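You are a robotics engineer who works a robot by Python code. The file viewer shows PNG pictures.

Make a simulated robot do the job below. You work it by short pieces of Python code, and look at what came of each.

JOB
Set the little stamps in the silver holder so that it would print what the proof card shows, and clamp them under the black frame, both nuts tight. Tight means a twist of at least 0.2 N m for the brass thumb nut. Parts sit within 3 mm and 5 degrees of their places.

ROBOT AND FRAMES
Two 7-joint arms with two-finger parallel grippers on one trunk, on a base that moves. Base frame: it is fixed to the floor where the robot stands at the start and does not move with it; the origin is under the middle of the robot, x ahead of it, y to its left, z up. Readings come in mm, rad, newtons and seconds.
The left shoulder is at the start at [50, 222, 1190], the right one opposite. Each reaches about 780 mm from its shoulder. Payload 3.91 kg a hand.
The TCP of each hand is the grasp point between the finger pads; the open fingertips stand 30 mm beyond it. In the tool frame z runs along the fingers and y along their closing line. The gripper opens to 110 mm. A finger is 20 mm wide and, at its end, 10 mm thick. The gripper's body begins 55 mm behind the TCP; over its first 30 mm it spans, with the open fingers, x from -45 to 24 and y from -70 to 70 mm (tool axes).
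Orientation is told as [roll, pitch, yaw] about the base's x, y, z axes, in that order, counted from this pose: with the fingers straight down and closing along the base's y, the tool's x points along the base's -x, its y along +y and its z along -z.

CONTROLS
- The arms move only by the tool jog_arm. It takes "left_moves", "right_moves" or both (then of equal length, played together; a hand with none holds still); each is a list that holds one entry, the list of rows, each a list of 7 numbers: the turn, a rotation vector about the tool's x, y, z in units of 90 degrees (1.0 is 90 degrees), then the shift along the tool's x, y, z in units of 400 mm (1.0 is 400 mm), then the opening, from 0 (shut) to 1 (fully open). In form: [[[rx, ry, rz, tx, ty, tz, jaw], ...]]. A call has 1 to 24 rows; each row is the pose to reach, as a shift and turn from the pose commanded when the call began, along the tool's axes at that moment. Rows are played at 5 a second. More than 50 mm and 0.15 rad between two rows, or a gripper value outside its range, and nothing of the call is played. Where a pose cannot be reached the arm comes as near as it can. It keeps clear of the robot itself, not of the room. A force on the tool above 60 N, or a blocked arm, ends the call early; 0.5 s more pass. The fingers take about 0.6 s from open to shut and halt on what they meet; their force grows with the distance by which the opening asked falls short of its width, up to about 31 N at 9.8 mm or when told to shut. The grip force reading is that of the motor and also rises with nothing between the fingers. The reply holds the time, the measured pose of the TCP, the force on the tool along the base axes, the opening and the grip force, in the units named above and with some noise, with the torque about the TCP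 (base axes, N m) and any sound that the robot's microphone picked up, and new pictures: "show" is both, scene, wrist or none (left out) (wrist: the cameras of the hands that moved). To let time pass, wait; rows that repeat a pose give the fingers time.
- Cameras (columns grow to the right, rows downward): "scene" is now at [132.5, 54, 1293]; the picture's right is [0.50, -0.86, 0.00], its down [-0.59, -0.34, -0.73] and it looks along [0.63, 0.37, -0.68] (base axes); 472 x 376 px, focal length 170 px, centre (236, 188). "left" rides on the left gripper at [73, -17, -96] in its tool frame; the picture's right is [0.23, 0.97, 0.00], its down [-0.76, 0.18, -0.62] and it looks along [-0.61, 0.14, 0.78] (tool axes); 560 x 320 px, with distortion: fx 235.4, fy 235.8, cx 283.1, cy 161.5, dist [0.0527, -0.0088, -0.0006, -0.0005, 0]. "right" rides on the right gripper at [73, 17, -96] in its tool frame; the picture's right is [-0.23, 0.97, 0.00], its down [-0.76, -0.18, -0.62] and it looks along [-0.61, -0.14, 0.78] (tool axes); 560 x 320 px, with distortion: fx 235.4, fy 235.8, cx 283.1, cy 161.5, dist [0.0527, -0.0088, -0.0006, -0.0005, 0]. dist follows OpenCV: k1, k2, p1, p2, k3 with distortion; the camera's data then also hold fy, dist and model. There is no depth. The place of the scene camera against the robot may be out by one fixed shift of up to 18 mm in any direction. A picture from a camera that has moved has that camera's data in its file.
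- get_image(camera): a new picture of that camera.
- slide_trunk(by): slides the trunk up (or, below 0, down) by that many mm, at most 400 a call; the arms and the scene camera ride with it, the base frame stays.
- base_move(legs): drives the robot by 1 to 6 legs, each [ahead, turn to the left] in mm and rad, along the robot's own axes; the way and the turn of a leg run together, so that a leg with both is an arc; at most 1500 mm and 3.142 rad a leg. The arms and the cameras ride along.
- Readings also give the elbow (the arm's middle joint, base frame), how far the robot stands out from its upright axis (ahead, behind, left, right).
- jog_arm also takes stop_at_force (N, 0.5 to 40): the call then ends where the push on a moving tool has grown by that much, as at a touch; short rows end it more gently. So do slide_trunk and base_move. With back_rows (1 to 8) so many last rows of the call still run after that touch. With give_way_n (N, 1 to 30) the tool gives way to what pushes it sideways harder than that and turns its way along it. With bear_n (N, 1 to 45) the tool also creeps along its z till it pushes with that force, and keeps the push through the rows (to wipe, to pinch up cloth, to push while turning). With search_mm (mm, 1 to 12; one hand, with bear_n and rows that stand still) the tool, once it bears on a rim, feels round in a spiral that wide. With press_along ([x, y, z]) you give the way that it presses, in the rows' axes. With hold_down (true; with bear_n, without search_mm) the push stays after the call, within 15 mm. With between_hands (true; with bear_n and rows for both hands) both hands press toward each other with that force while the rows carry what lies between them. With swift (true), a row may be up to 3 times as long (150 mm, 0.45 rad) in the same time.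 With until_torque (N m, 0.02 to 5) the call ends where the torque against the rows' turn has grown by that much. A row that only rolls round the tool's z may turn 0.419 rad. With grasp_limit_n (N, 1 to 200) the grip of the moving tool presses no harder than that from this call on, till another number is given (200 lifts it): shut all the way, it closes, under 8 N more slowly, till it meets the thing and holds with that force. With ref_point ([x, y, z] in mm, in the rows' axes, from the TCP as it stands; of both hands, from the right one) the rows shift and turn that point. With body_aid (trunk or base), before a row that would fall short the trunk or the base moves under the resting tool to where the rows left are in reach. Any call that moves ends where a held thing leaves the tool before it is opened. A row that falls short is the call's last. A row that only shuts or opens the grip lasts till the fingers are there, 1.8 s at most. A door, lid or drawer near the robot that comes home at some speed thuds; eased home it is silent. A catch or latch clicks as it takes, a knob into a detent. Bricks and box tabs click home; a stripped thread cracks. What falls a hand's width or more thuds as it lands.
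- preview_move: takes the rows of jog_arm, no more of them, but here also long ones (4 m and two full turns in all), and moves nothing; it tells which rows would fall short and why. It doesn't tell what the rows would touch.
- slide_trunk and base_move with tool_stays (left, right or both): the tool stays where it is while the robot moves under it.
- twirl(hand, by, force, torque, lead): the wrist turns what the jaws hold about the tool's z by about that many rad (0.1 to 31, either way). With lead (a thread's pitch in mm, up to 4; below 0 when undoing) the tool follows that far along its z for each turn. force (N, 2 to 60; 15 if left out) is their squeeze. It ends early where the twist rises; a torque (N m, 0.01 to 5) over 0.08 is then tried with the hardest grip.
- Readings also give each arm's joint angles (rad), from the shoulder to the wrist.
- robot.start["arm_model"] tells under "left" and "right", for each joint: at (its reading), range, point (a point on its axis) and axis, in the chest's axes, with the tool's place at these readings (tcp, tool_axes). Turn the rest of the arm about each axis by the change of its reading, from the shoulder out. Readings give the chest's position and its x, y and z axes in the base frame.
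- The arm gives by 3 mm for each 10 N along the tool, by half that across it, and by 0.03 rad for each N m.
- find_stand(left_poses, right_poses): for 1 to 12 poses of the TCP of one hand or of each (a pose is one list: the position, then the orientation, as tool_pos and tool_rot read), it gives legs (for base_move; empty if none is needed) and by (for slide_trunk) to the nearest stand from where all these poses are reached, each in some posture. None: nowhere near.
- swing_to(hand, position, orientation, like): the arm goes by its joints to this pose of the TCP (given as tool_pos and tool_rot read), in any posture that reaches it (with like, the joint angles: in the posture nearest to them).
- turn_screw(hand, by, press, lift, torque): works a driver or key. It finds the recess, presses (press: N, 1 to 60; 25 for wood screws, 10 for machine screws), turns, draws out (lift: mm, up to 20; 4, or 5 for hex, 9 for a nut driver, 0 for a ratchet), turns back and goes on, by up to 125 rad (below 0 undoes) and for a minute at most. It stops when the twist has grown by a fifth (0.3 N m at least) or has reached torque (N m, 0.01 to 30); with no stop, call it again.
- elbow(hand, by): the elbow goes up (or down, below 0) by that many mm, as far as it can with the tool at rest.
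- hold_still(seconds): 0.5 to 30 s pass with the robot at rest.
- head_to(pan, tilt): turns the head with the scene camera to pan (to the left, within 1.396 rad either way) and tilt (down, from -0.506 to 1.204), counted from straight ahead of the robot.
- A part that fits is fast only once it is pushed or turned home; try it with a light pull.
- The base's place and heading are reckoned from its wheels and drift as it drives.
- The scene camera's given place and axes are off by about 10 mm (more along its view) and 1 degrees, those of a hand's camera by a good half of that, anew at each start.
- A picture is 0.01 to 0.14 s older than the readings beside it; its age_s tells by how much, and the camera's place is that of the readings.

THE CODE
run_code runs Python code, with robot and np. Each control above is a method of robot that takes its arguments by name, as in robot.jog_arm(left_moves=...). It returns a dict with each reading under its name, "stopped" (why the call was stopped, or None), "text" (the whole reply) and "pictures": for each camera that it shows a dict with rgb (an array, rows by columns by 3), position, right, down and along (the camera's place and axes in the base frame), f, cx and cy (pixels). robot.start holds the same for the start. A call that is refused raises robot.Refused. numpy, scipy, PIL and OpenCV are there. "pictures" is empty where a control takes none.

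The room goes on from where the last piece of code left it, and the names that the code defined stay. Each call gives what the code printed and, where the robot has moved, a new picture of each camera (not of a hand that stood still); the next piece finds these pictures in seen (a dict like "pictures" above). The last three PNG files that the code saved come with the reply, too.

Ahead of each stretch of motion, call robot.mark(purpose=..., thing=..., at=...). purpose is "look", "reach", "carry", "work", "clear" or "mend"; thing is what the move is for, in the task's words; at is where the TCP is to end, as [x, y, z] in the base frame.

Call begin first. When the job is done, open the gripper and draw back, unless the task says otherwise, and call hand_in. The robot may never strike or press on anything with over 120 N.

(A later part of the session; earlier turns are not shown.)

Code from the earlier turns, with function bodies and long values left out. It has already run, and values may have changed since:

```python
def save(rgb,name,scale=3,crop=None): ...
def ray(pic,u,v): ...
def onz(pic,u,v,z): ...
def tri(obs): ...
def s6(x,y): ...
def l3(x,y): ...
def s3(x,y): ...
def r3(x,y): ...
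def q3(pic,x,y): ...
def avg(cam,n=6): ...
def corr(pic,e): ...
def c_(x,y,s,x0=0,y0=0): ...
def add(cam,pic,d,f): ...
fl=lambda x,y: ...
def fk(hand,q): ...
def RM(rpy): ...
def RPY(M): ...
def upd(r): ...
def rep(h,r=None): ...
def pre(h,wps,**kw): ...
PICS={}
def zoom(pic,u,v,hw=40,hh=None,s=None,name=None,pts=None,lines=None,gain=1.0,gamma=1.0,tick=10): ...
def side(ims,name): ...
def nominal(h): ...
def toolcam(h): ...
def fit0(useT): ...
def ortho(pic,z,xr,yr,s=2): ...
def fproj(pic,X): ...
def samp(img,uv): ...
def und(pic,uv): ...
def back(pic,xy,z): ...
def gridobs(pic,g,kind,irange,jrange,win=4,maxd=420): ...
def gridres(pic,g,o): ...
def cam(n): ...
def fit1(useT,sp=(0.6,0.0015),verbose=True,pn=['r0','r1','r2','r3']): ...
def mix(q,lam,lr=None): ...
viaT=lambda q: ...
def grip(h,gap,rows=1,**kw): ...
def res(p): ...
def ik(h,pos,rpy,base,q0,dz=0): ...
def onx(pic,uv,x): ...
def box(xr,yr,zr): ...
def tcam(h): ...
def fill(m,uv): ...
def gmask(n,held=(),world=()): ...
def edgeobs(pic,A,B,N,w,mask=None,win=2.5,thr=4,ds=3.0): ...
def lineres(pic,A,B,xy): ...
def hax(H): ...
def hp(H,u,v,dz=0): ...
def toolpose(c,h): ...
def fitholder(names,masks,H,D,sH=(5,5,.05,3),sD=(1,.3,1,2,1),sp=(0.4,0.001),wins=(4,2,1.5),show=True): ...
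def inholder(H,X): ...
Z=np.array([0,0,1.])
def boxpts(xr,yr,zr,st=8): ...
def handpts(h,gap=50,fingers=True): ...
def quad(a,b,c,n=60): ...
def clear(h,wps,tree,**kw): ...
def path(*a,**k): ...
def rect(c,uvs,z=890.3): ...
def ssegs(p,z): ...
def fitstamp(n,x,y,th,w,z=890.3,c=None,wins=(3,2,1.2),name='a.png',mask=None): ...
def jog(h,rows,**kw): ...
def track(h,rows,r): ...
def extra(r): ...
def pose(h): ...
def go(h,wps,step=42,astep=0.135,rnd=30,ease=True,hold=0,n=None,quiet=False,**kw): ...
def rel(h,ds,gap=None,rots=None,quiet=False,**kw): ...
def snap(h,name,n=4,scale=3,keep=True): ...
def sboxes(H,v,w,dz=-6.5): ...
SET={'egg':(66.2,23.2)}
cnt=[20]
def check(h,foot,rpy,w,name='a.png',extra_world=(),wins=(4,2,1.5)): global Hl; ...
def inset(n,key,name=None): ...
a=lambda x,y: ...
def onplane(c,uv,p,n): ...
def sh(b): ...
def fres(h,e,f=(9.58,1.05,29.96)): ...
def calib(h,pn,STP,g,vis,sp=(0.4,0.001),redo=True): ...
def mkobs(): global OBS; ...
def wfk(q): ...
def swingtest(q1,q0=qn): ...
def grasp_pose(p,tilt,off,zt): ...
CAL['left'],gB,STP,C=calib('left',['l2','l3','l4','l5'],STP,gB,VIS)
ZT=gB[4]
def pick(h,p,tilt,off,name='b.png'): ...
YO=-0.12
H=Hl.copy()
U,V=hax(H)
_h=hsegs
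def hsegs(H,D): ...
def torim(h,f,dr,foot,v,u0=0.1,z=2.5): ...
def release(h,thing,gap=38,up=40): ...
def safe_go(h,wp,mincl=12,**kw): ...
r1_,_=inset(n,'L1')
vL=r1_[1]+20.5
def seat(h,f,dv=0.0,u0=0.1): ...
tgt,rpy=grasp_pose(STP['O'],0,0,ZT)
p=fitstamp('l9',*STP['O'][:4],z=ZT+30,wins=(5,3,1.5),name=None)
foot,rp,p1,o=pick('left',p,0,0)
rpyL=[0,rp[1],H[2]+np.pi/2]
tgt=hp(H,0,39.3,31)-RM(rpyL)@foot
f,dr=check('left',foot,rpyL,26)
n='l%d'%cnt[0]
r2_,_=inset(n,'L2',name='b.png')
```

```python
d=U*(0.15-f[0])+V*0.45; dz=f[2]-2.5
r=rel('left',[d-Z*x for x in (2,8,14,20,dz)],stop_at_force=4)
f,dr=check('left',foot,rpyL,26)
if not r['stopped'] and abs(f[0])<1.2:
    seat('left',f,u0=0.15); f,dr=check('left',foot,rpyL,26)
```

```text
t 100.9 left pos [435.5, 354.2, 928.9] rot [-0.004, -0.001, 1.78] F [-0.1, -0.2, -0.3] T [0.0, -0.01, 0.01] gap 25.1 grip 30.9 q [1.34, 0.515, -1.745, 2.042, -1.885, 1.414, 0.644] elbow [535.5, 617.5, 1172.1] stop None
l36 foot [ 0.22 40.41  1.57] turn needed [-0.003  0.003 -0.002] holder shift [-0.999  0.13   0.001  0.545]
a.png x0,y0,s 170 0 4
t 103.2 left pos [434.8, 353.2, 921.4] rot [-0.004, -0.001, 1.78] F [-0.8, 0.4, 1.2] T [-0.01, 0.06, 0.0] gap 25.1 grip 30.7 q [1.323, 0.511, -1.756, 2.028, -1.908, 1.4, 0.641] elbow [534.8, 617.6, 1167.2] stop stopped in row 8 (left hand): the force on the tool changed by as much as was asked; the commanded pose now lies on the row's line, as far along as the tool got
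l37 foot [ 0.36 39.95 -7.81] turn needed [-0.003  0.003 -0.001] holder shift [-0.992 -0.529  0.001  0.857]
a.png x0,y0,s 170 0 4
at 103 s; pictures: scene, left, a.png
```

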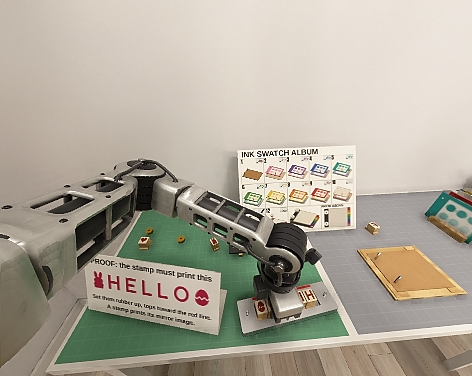

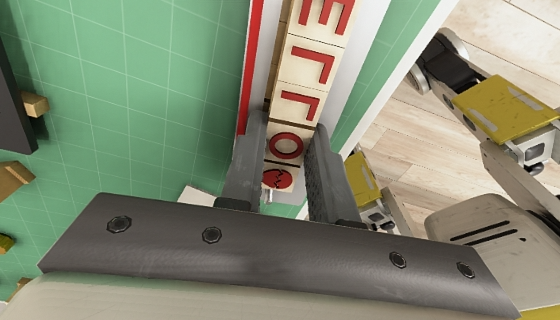

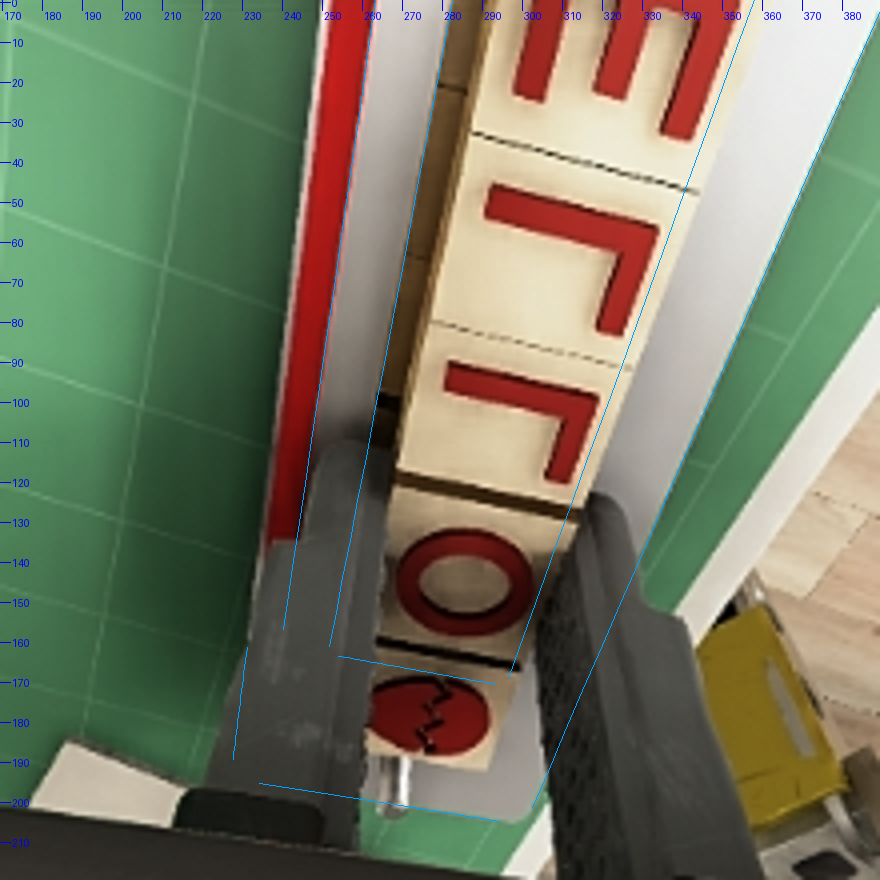

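```python
SET['O']=(39.7,26)
release('left','O stamp')
tgt,rpy=grasp_pose(STP['rab'],0,-2.8,ZT)
robot.mark(purpose="reach",thing="rabbit stamp",at=[float(x) for x in tgt.round()])
safe_go('left',[([555,385,975],None,None),([615,485,968],rpy,46),(tgt+42*Z,None,None)])
snap('left','l11',keep=False); p=fitstamp('l11',*STP['rab'][:4],z=ZT+30,wins=(5,3,1.5),name=None)
foot,rp,p1,o=pick('left',p,0,-2.8)
if -4.5<o<-1.5 and abs(foot[1])<3:
    rel('left',[Z*0],gap=0); q=snap('left','l12',keep=False); zoom(q,290,135,45,36,s=10,name='a.png')
```

```text
t 104.8 left pos [435.2, 353.6, 959.6] rot [-0.004, 0.0, 1.781] F [0.2, 0.0, -0.6] T [0.04, 0.02, 0.0] gap 38.1 grip 0.0 q [1.389, 0.525, -1.691, 2.082, -1.815, 1.466, 0.653] elbow [540.6, 620.2, 1184.1] stop None
[61, 61, 60, 54, 54, 66, 59, 52] every row is in reach
t 106.7 left pos [628.8, 506.5, 944.3] rot [0.001, 0.0, 2.138] F [-0.5, -0.6, 0.7] T [0.0, 0.01, -0.01] gap 44.2 grip 0.1 q [1.386, 1.012, -1.662, 1.735, -1.709, 1.344, 0.175] elbow [502.8, 757.2, 1201.9] stop None
stamp [625.714 509.605   0.573  19.133  26.263] [13, 13, 20, 21] rms 0.62
[48, 42, 37, 35]
t 108.0 left pos [627.1, 506.8, 902.5] rot [-0.001, 0.0, 2.138] F [-0.3, 0.2, -0.6] T [0.0, -0.04, 0.0] gap 40.3 grip 0.0 q [1.306, 0.979, -1.686, 1.681, -1.763, 1.255, 0.173] elbow [506.1, 749.6, 1184.7] stop None
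stamp [626.944 510.073   0.616  19.551  22.366] [15, 5, 18, 21] rms 1.65
b.png x0,y0,s 239 110 10
l38 foot in hand [-3.079 -0.741 42.719] rpy [-0.001  0.     2.139] tip offset -3.04 tip height 12.7
t 108.5 left pos [627.1, 506.9, 902.4] rot [-0.001, 0.0, 2.138] F [-0.3, 0.4, -0.3] T [0.01, 0.02, 0.02] gap 25.0 grip 31.2 q [1.306, 0.979, -1.686, 1.681, -1.763, 1.255, 0.173] elbow [506.1, 749.6, 1184.7] stop None
a.png x0,y0,s 245 99 10
at 109 s; pictures: scene, left, b.png, a.png
```

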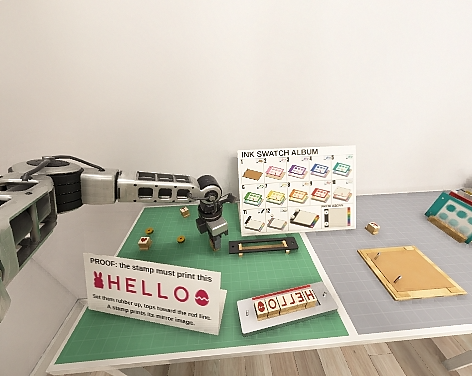

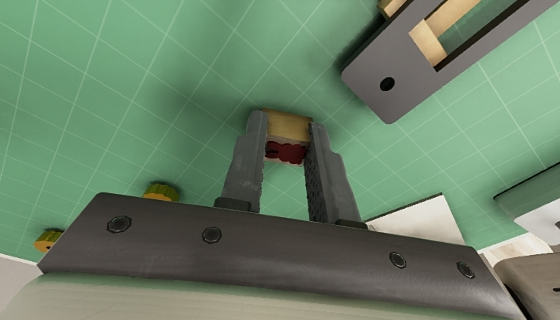

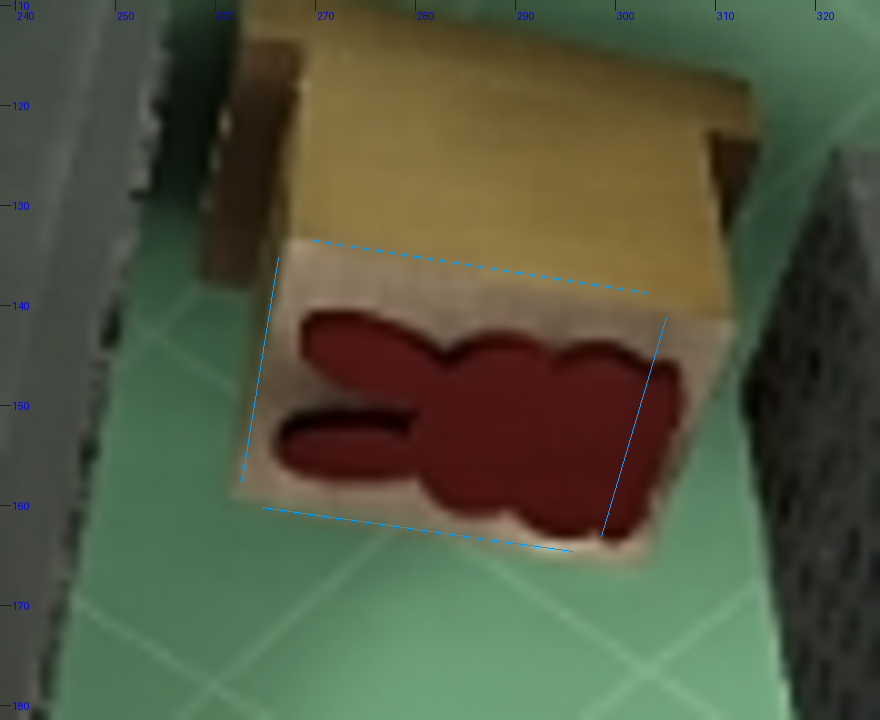

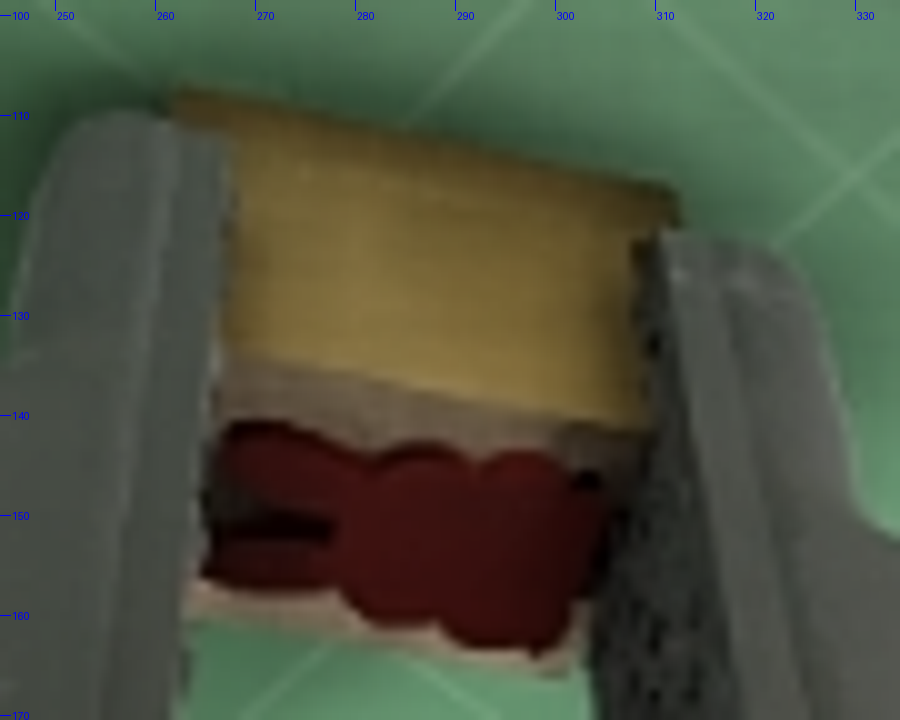

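```python
foot=np.array([-3.2,YO,42.7]); rpyL=[0,0,H[2]+np.pi/2]; H[3]=883.4; H[0]-=0.5; tgt=hp(H,0,-78.0,5)-RM(rpyL)@foot
robot.mark(purpose="carry",thing="rabbit stamp",at=[float(x) for x in (tgt-Z*11.5+V*11).round()])
safe_go('left',[([622,500,955],None,None),([560,380,975],rpyL,None),(tgt+[6,3,44],None,None),(tgt,None,None)],rnd=22)
f,dr=check('left',foot,rpyL,19); n='l%d'%cnt[0]
for k in['E','L1']: inset(n,k)
```

```text
[43, 62, 62, 55, 64, 88, 116, 144, 171, 180, 181] every row is in reach
t 111.2 left pos [461.3, 235.6, 930.3] rot [0.005, 0.002, 1.779] F [-0.1, 0.9, 0.1] T [-0.04, 0.0, -0.04] gap 25.0 grip 31.0 q [1.349, 0.162, -1.682, 1.545, -1.787, 1.417, 0.485] elbow [520.2, 517.1, 1169.2] stop None
l39 foot [  0.21 -77.82   3.9 ] turn needed [ 0.003 -0.003 -0.002] holder shift [ 0.54   0.028  0.001 -0.087]
a.png x0,y0,s 170 0 4
stamp [450.406 288.534   0.205  26.35   26.294] [0, 14, 11, 15] rms 0.38
E in holder [  0.285 -27.237  23.3  ] angle -0.002 w 26.4
stamp [446.178 308.258   0.206  20.061  26.296] [0, 5, 0, 11] rms 0.43
L1 in holder [ 0.215 -7.064 23.3  ] angle -0.001 w 20.1
at 111 s; pictures: scene, left, a.png
```

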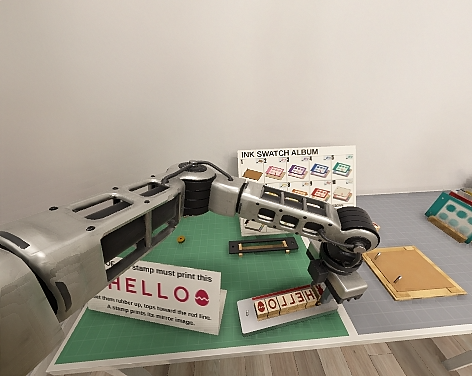

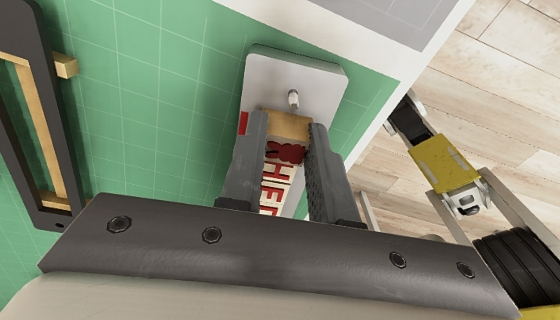

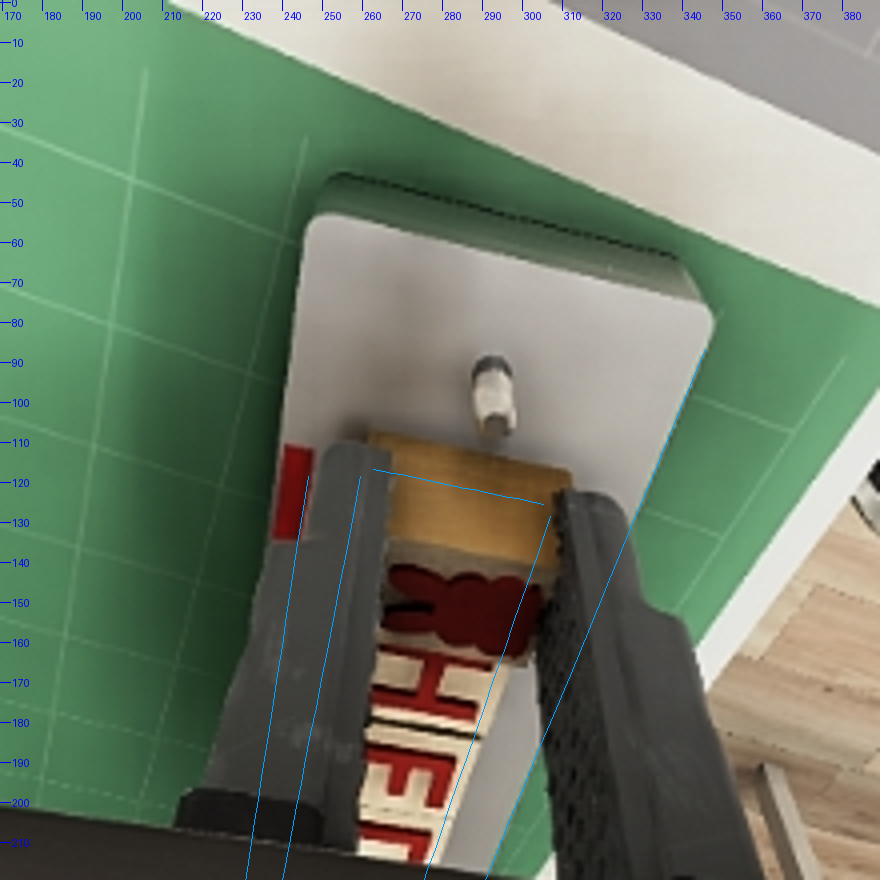

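```python
hsegs=_h
c,Hh=PICS[n]['fit']; a=lambda x,y:c_(x,y,4,170,0)
print('outer end',inholder(Hh,onz(c,*a(500,254),Hh[3])),'red end',inholder(Hh,onz(c,*a(313,449),Hh[3])),'stud base',inholder(Hh,onz(c,*a(491,373),Hh[3])))
r=rel('left',[V*x-Z*1.7 for x in (3,5.5,8,9.5,10.7)],stop_at_force=3)
f,dr=check('left',foot,rpyL,19); n='l%d'%cnt[0]
zoom(PICS[n],285,140,50,70,s=7,name='b.png')
```

```text
outer end [   3.14 -116.91    0.  ] red end [ 25.854 -79.167   0.   ] stud base [ -0.181 -99.034   0.   ]
t 112.4 left pos [460.0, 247.6, 929.6] rot [0.005, 0.004, 1.779] F [-0.2, -0.9, 0.6] T [-0.01, -0.01, -0.02] gap 25.0 grip 30.6 q [1.347, 0.195, -1.689, 1.593, -1.794, 1.414, 0.501] elbow [525.4, 525.3, 1169.2] stop None
l40 foot [  1.41 -67.09   4.09] turn needed [ 0.003 -0.003  0.   ] holder shift [ 0.435  0.639  0.001 -0.919]
a.png x0,y0,s 170 0 4
b.png x0,y0,s 235 70 7
at 112 s; pictures: scene, left, a.png, b.png
```

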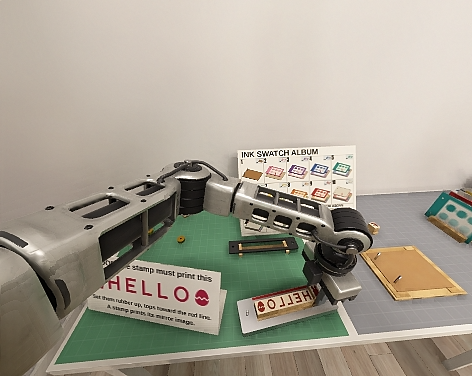

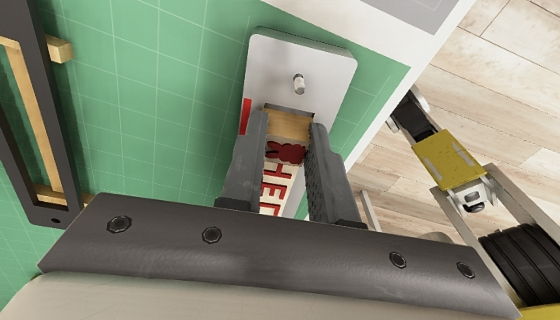

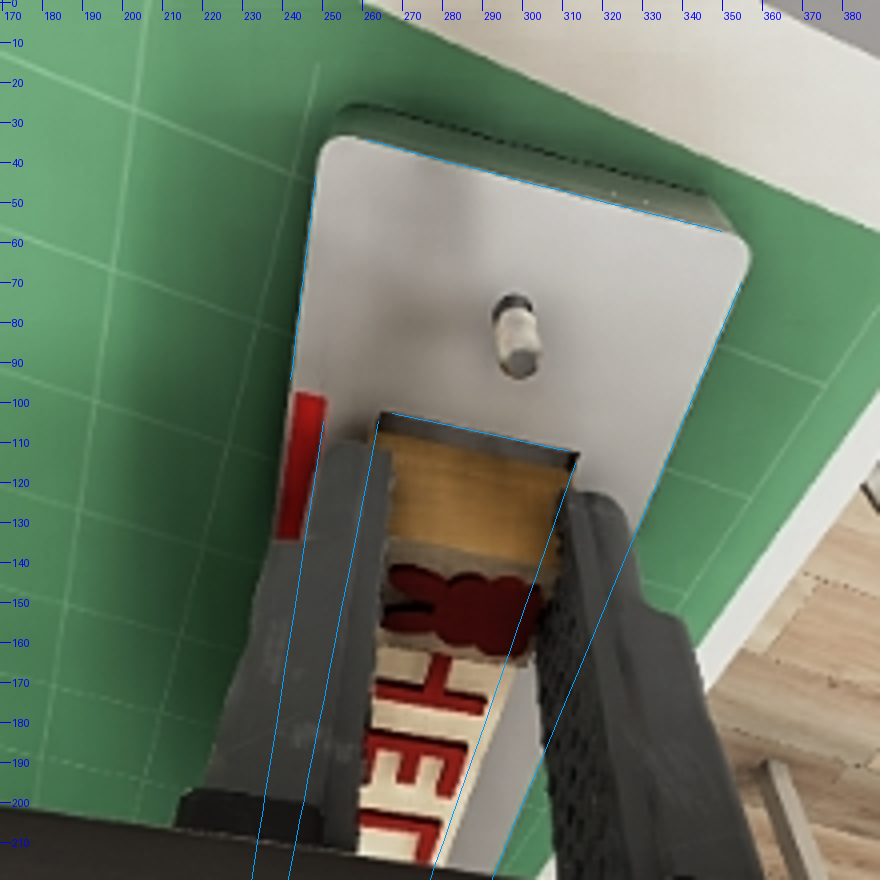

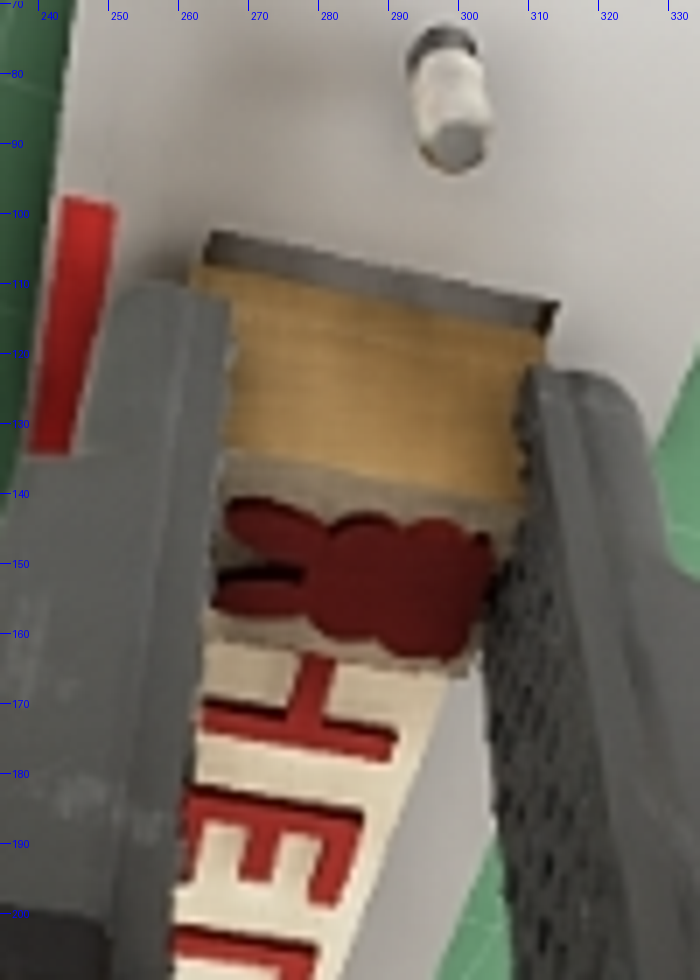

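```python
seat('left',f,dv=-0.3,u0=0.15); f,dr=check('left',foot,rpyL,19); n='l%d'%cnt[0]
zoom(PICS[n],285,140,50,70,s=7,name='b.png')
save(PICS['l30']['rgb'],'c.png',2.5)
```

```text
t 114.7 left pos [458.9, 245.0, 918.7] rot [0.005, 0.002, 1.779] F [-0.2, -0.2, 0.5] T [0.05, -0.01, 0.02] gap 25.0 grip 31.2 q [1.328, 0.188, -1.702, 1.578, -1.812, 1.396, 0.497] elbow [520.6, 521.9, 1160.6] stop stopped in row 9 (left hand): the force on the tool changed by as much as was asked; the commanded pose now lies on the row's line, as far along as the tool got
l41 foot [  0.25 -66.91  -7.51] turn needed [ 0.004 -0.005 -0.001] holder shift [ 0.348 -0.623  0.002 -0.142]
a.png x0,y0,s 170 0 4
b.png x0,y0,s 235 70 7
at 115 s; pictures: scene, left, a.png, b.png, c.png
```

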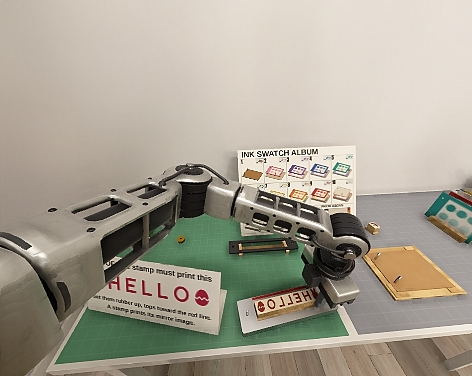

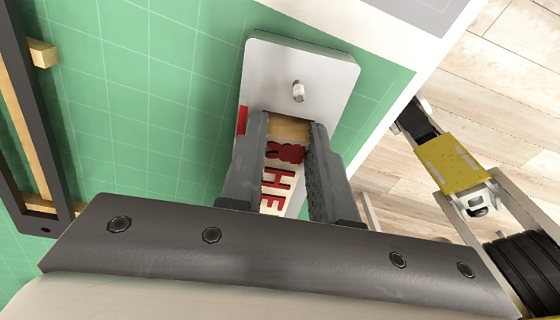

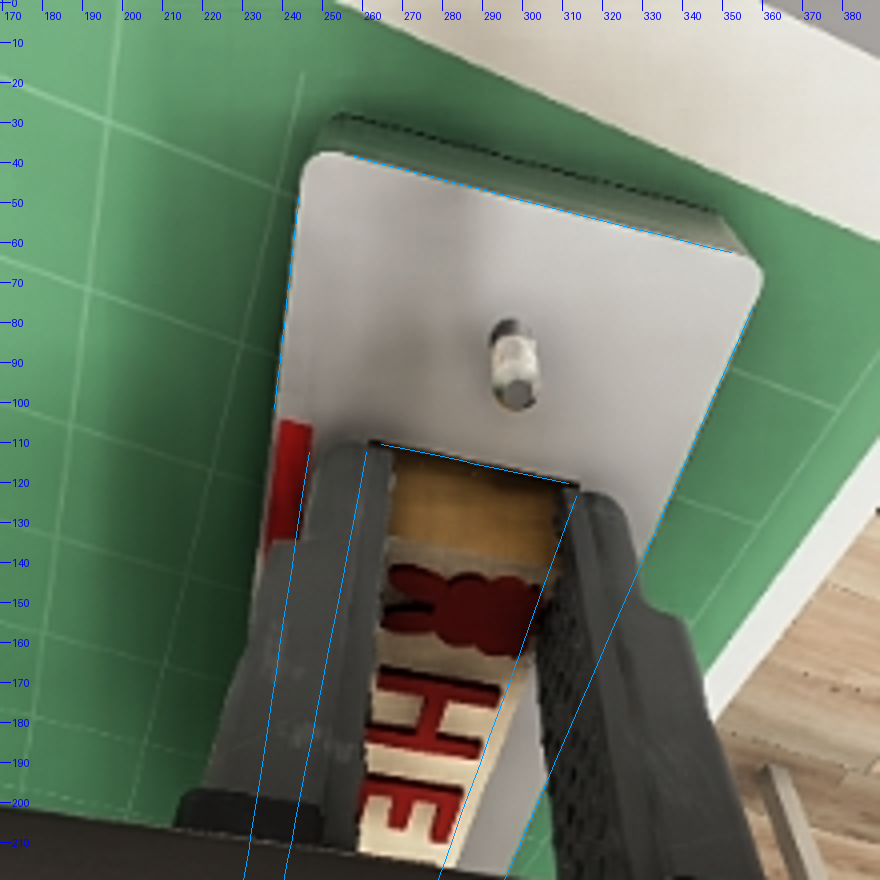

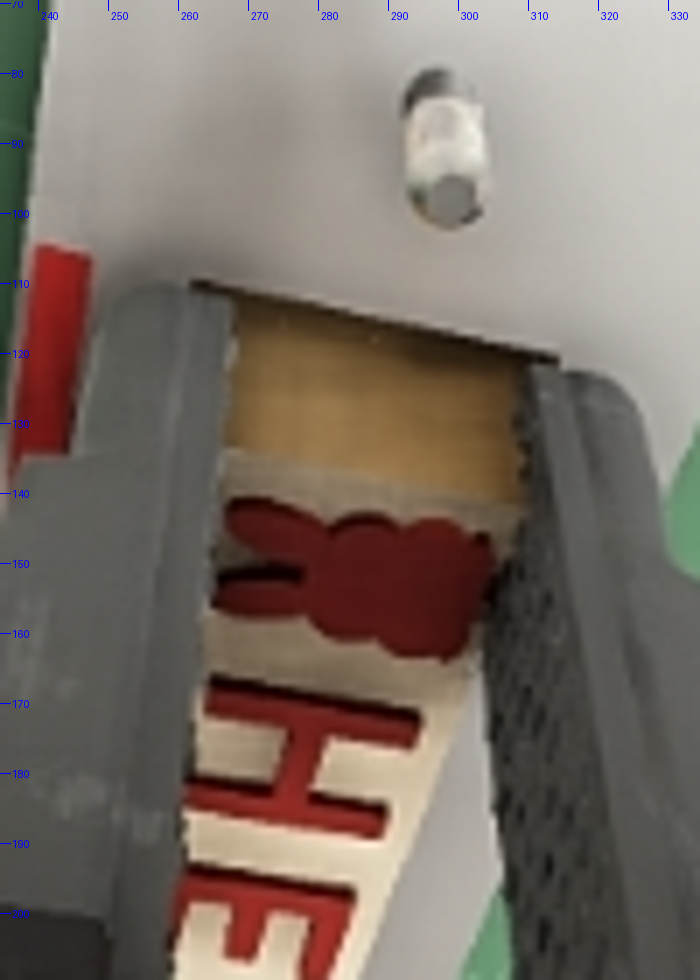

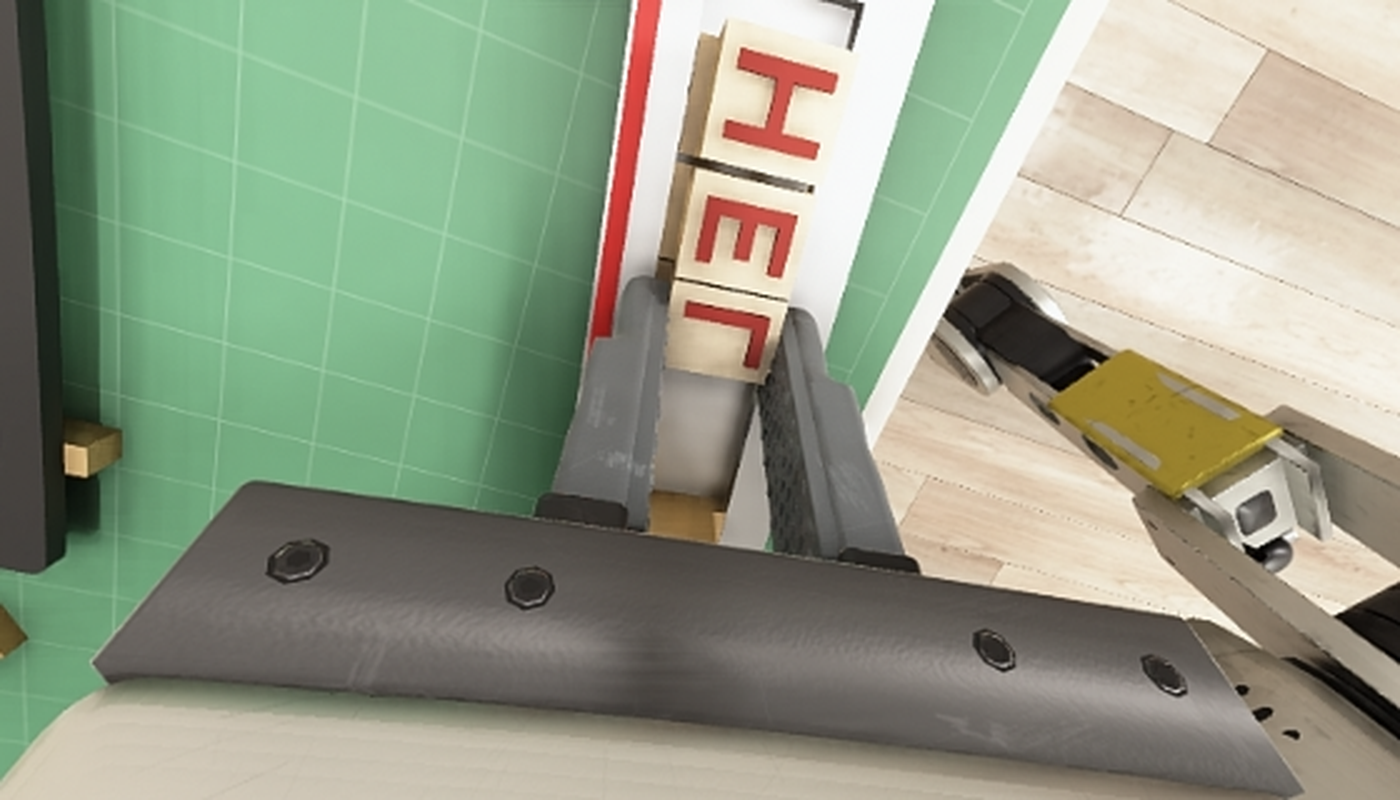

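```python
c,Hh=PICS['l41']['fit']; a=lambda x,y:c_(x,y,7,235,70)
b0=inholder(Hh,onz(c,*a(434,67),Hh[3])); print('base far edge',b0)
for z in(14,16,18,20,22): print(z,inholder(Hh,onz(c,*a(451,196),Hh[3]+z)), np.linalg.norm(onz(c,*a(404,150),Hh[3]+z*.6)-onz(c,*a(486,150),Hh[3]+z*.6)).round(1))
zoom(PICS['l8'],485,48,56,48,s=7,name='a.png'); zoom(PICS['l12'],425,64,90,64,s=6,name='b.png'); zoom(PICS['l35'],45,70,45,66,s=7,name='c.png',gain=1.5)
```

```text
base far edge [   1.172 -101.12     0.   ]
14 [ -0.695 -96.717  14.   ] 6.5
16 [ -0.342 -97.558  16.   ] 6.4
18 [  0.011 -98.399  18.   ] 6.4
20 [  0.363 -99.239  20.   ] 6.3
22 [   0.716 -100.08    22.   ] 6.2
a.png x0,y0,s 429 0 7
b.png x0,y0,s 335 0 6
c.png x0,y0,s 0 4 7
at 115 s; pictures: a.png, b.png, c.png
```

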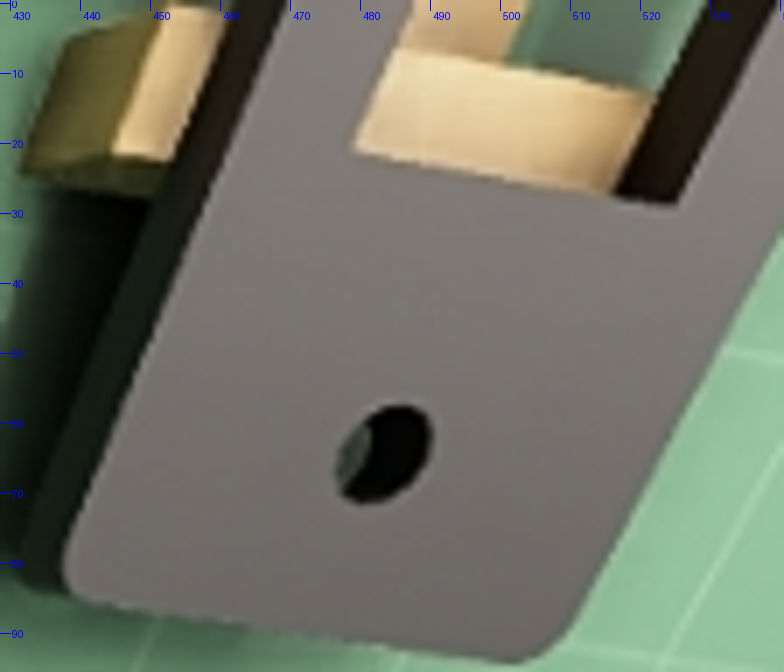

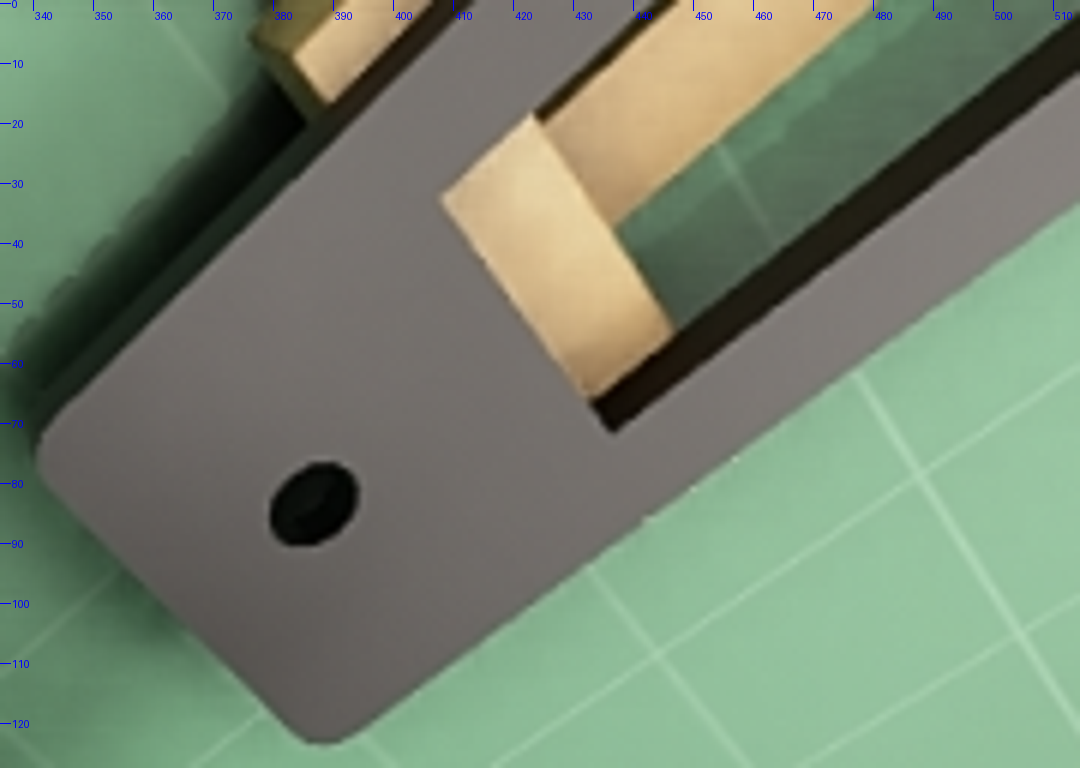

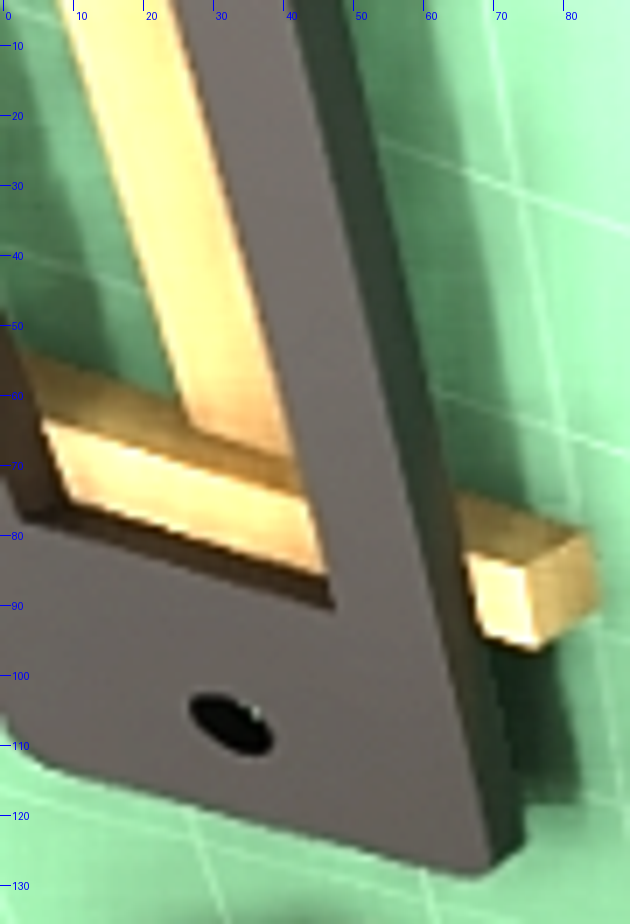

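```python
A8=lambda x,y:(cam('l8'),*c_(x,y,7,429,0)); A12=lambda x,y:(cam('l12'),*c_(x,y,6,335,0)); A35=lambda x,y:(cam('l35'),*c_(x,y,7,0,4))
hole,e=tri([A8(383,454),A12(314,504),A35(231,724)]); print('hole',hole,e)
s1,e=tri([A8(352,151),A12(439,199),A35(22,521)]); print(s1,e)
s2,e=tri([A8(679,207),A12(613,434),A35(336,611)]); print(s2,e,np.linalg.norm(s1-s2))
zf=np.mean([hole[2],s1[2],s2[2]])
o1,o2,o3,o4=[onz(*A12(*u),zf) for u in[(475,0),(45,428),(1080,203),(360,733)]]; print(o1,o2,o3,o4)
thF=np.arctan2(-(o2-o1+o4-o3)[0],(o2-o1+o4-o3)[1]); Fh=[hole[0],hole[1],thF,zf]; print(thF,inholder(Fh,np.array([o1,o2,o3,o4,s1,s2,onz(*A12(160,610),zf)])))
print('hole dia',np.linalg.norm(onz(*A12(269,515),zf)-onz(*A12(359,493),zf)),np.linalg.norm(onz(*A12(325,461),zf)-onz(*A12(303,547),zf)))
Uf,Vf=hax(Fh); print('underside',onplane(cam('l35'),c_(451,470,7,0,4),o3,Uf),onplane(cam('l8'),c_(150,200,7,429,0),o1,Uf))
side([zoom(PICS['l5'],493,109,28,24,s=11),zoom(PICS['l6'],530,138,30,24,s=11)],'a.png')
side([zoom(PICS['l4'],418,33,24,24,s=11),zoom(PICS['l10'],70,180,30,24,s=11,gain=1.5)],'b.png')
side([zoom(PICS['l4'],299,116,18,18,s=14),zoom(PICS['l3'],328,202,18,18,s=14,gain=1.3)],'c.png')
```

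```text
hole [613.9 447.2 878.8] [0.2, 0.2, 0.0]
[628.6 429.  878.8] [0.1, 0.2, 0.1]
[601.8 426.7 878.9] [0.3, 0.1, 0.2] 26.89869885329035
[638.789 421.662 878.833] [635.759 459.801 878.833] [594.598 395.878 878.833] [590.016 455.014 878.833]
0.07809880543424014 [[ 22.821 -27.402   0.   ]
 [ 22.775  10.858   0.   ]
 [-23.247 -49.66    0.   ]
 [-23.201   9.654   0.   ]
 [ 13.235 -19.291  -0.033]
 [-13.663 -19.493   0.067]
 [  1.965  14.475   0.   ]]
hole dia 7.438137349052224 7.571662163553613
underside [593.637 408.158 872.601] [637.849 433.678 872.329]
at 115 s; pictures: a.png, b.png, c.png
```

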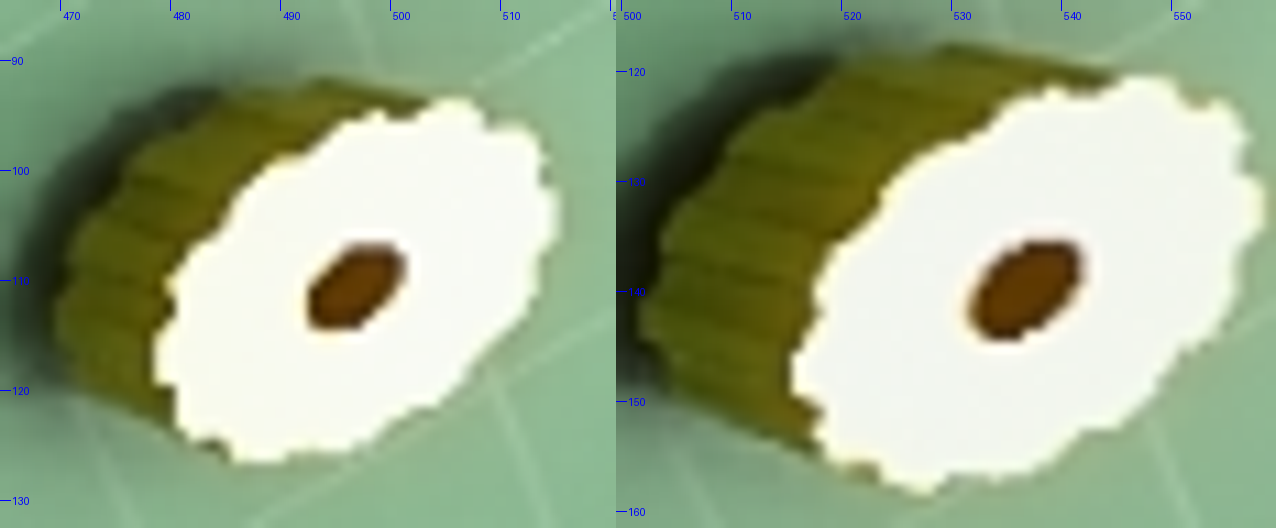

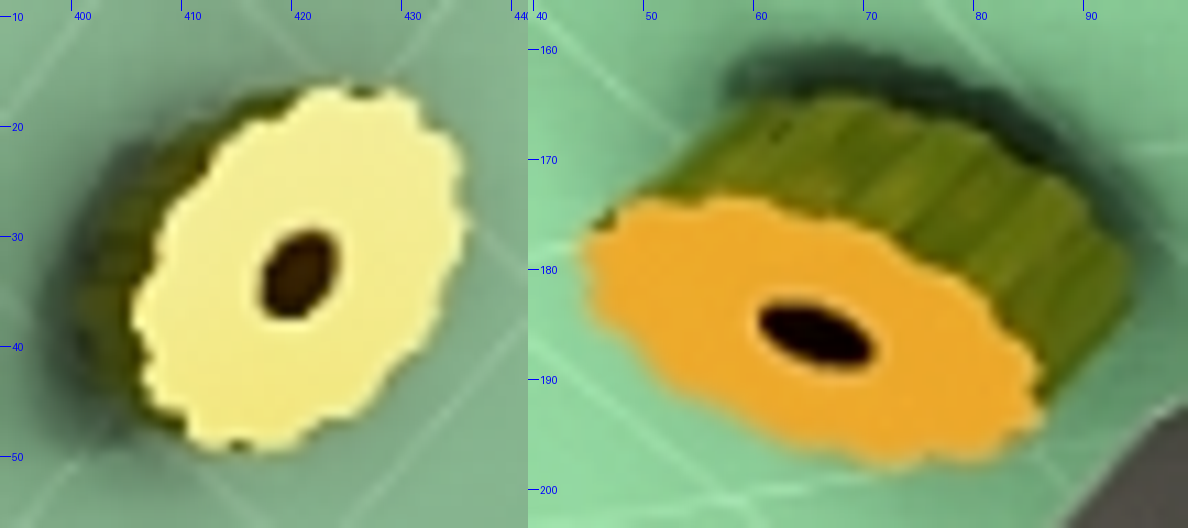

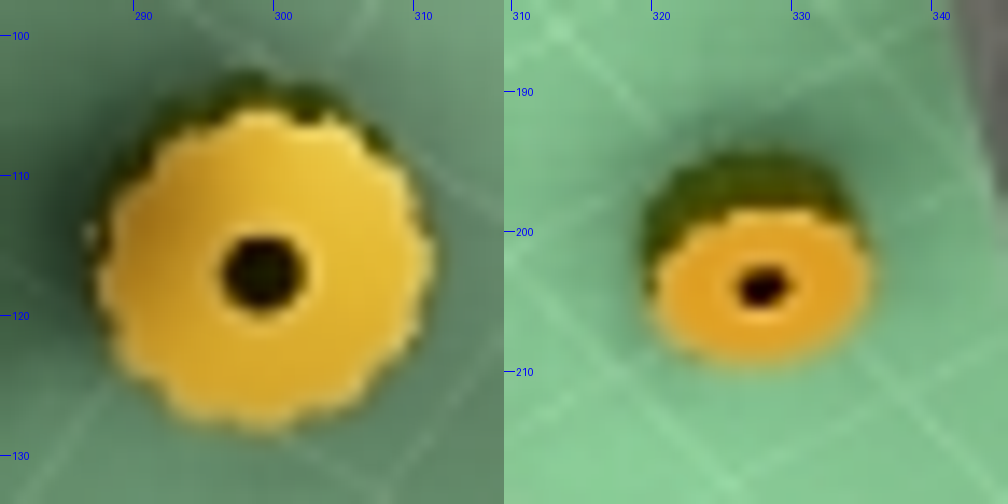

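```python
n1,e1=tri([(cam('l5'),*c_(356,286,11,465,85)),(cam('l6'),*c_(1026-616,290,11,500,114)),(cam('l4'),*c_(299,274,11,394,9)),(cam('l3'),*fl(751,554)),(cam('l2'),*fl(735,575))]); print(n1,e1)
n2,e2=tri([(cam('l10'),*c_(815-528,334,11,40,156)),(cam('l4'),*c_(262,273,14,281,98)),(cam('l3'),*c_(763-504,287,14,310,184)),(cam('l2'),*fl(539,561))]); print(n2,e2)
print('nut r',[np.linalg.norm(onz(cam('l6'),*c_(x-616,y,11,500,114),n1[2])-n1).round(1) for x,y in[(790,370),(1266,210),(925,494),(1140,76)]])
SET={'egg':(66.3,23),'O':(41.6,26),'L2':(18.5,20),'L1':(-1.5,20),'E':(-22.5,22),'H':(-45.5,24),'rab':(-67,19)}
release('left','rabbit stamp',gap=42)
snap('left','l13')
Fc=hole-98*Vf-0.2*Uf; rpy=[0,0,thF+np.pi/2]
robot.mark(purpose="reach",thing="black frame",at=[621,349,901])
safe_go('left',[([530,290,972],None,56),([Fc[0]-8,Fc[1]-4,962],rpy,64),([Fc[0],Fc[1],935],None,None)])
snap('left','l14');
```

```text
[650.6 628.4 873.5] [0.5, 1.1, 0.4, 0.8, 0.3]
[689.1 756.5 873.7] [0.7, 0.8, 0.4, 0.8]
nut r [np.float64(13.7), np.float64(13.2), np.float64(12.3), np.float64(14.3)]
t 115.9 left pos [457.1, 246.5, 958.0] rot [0.003, 0.002, 1.779] F [-0.2, 0.3, -0.1] T [-0.03, 0.02, 0.0] gap 41.9 grip 0.0 q [1.393, 0.201, -1.651, 1.628, -1.752, 1.463, 0.517] elbow [527.0, 523.5, 1180.4] stop None
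[165, 153, 131, 101, 72, 43, 32] every row is in reach
t 117.9 left pos [621.7, 349.8, 935.5] rot [-0.006, -0.002, 1.645] F [-0.3, 0.4, 0.6] T [0.03, 0.03, -0.01] gap 65.0 grip 0.1 q [1.377, 0.525, -1.644, 1.422, -1.721, 1.381, -0.143] elbow [539.3, 619.9, 1186.1] stop None
at 118 s; pictures: scene, left, l13.png, l14.png
```

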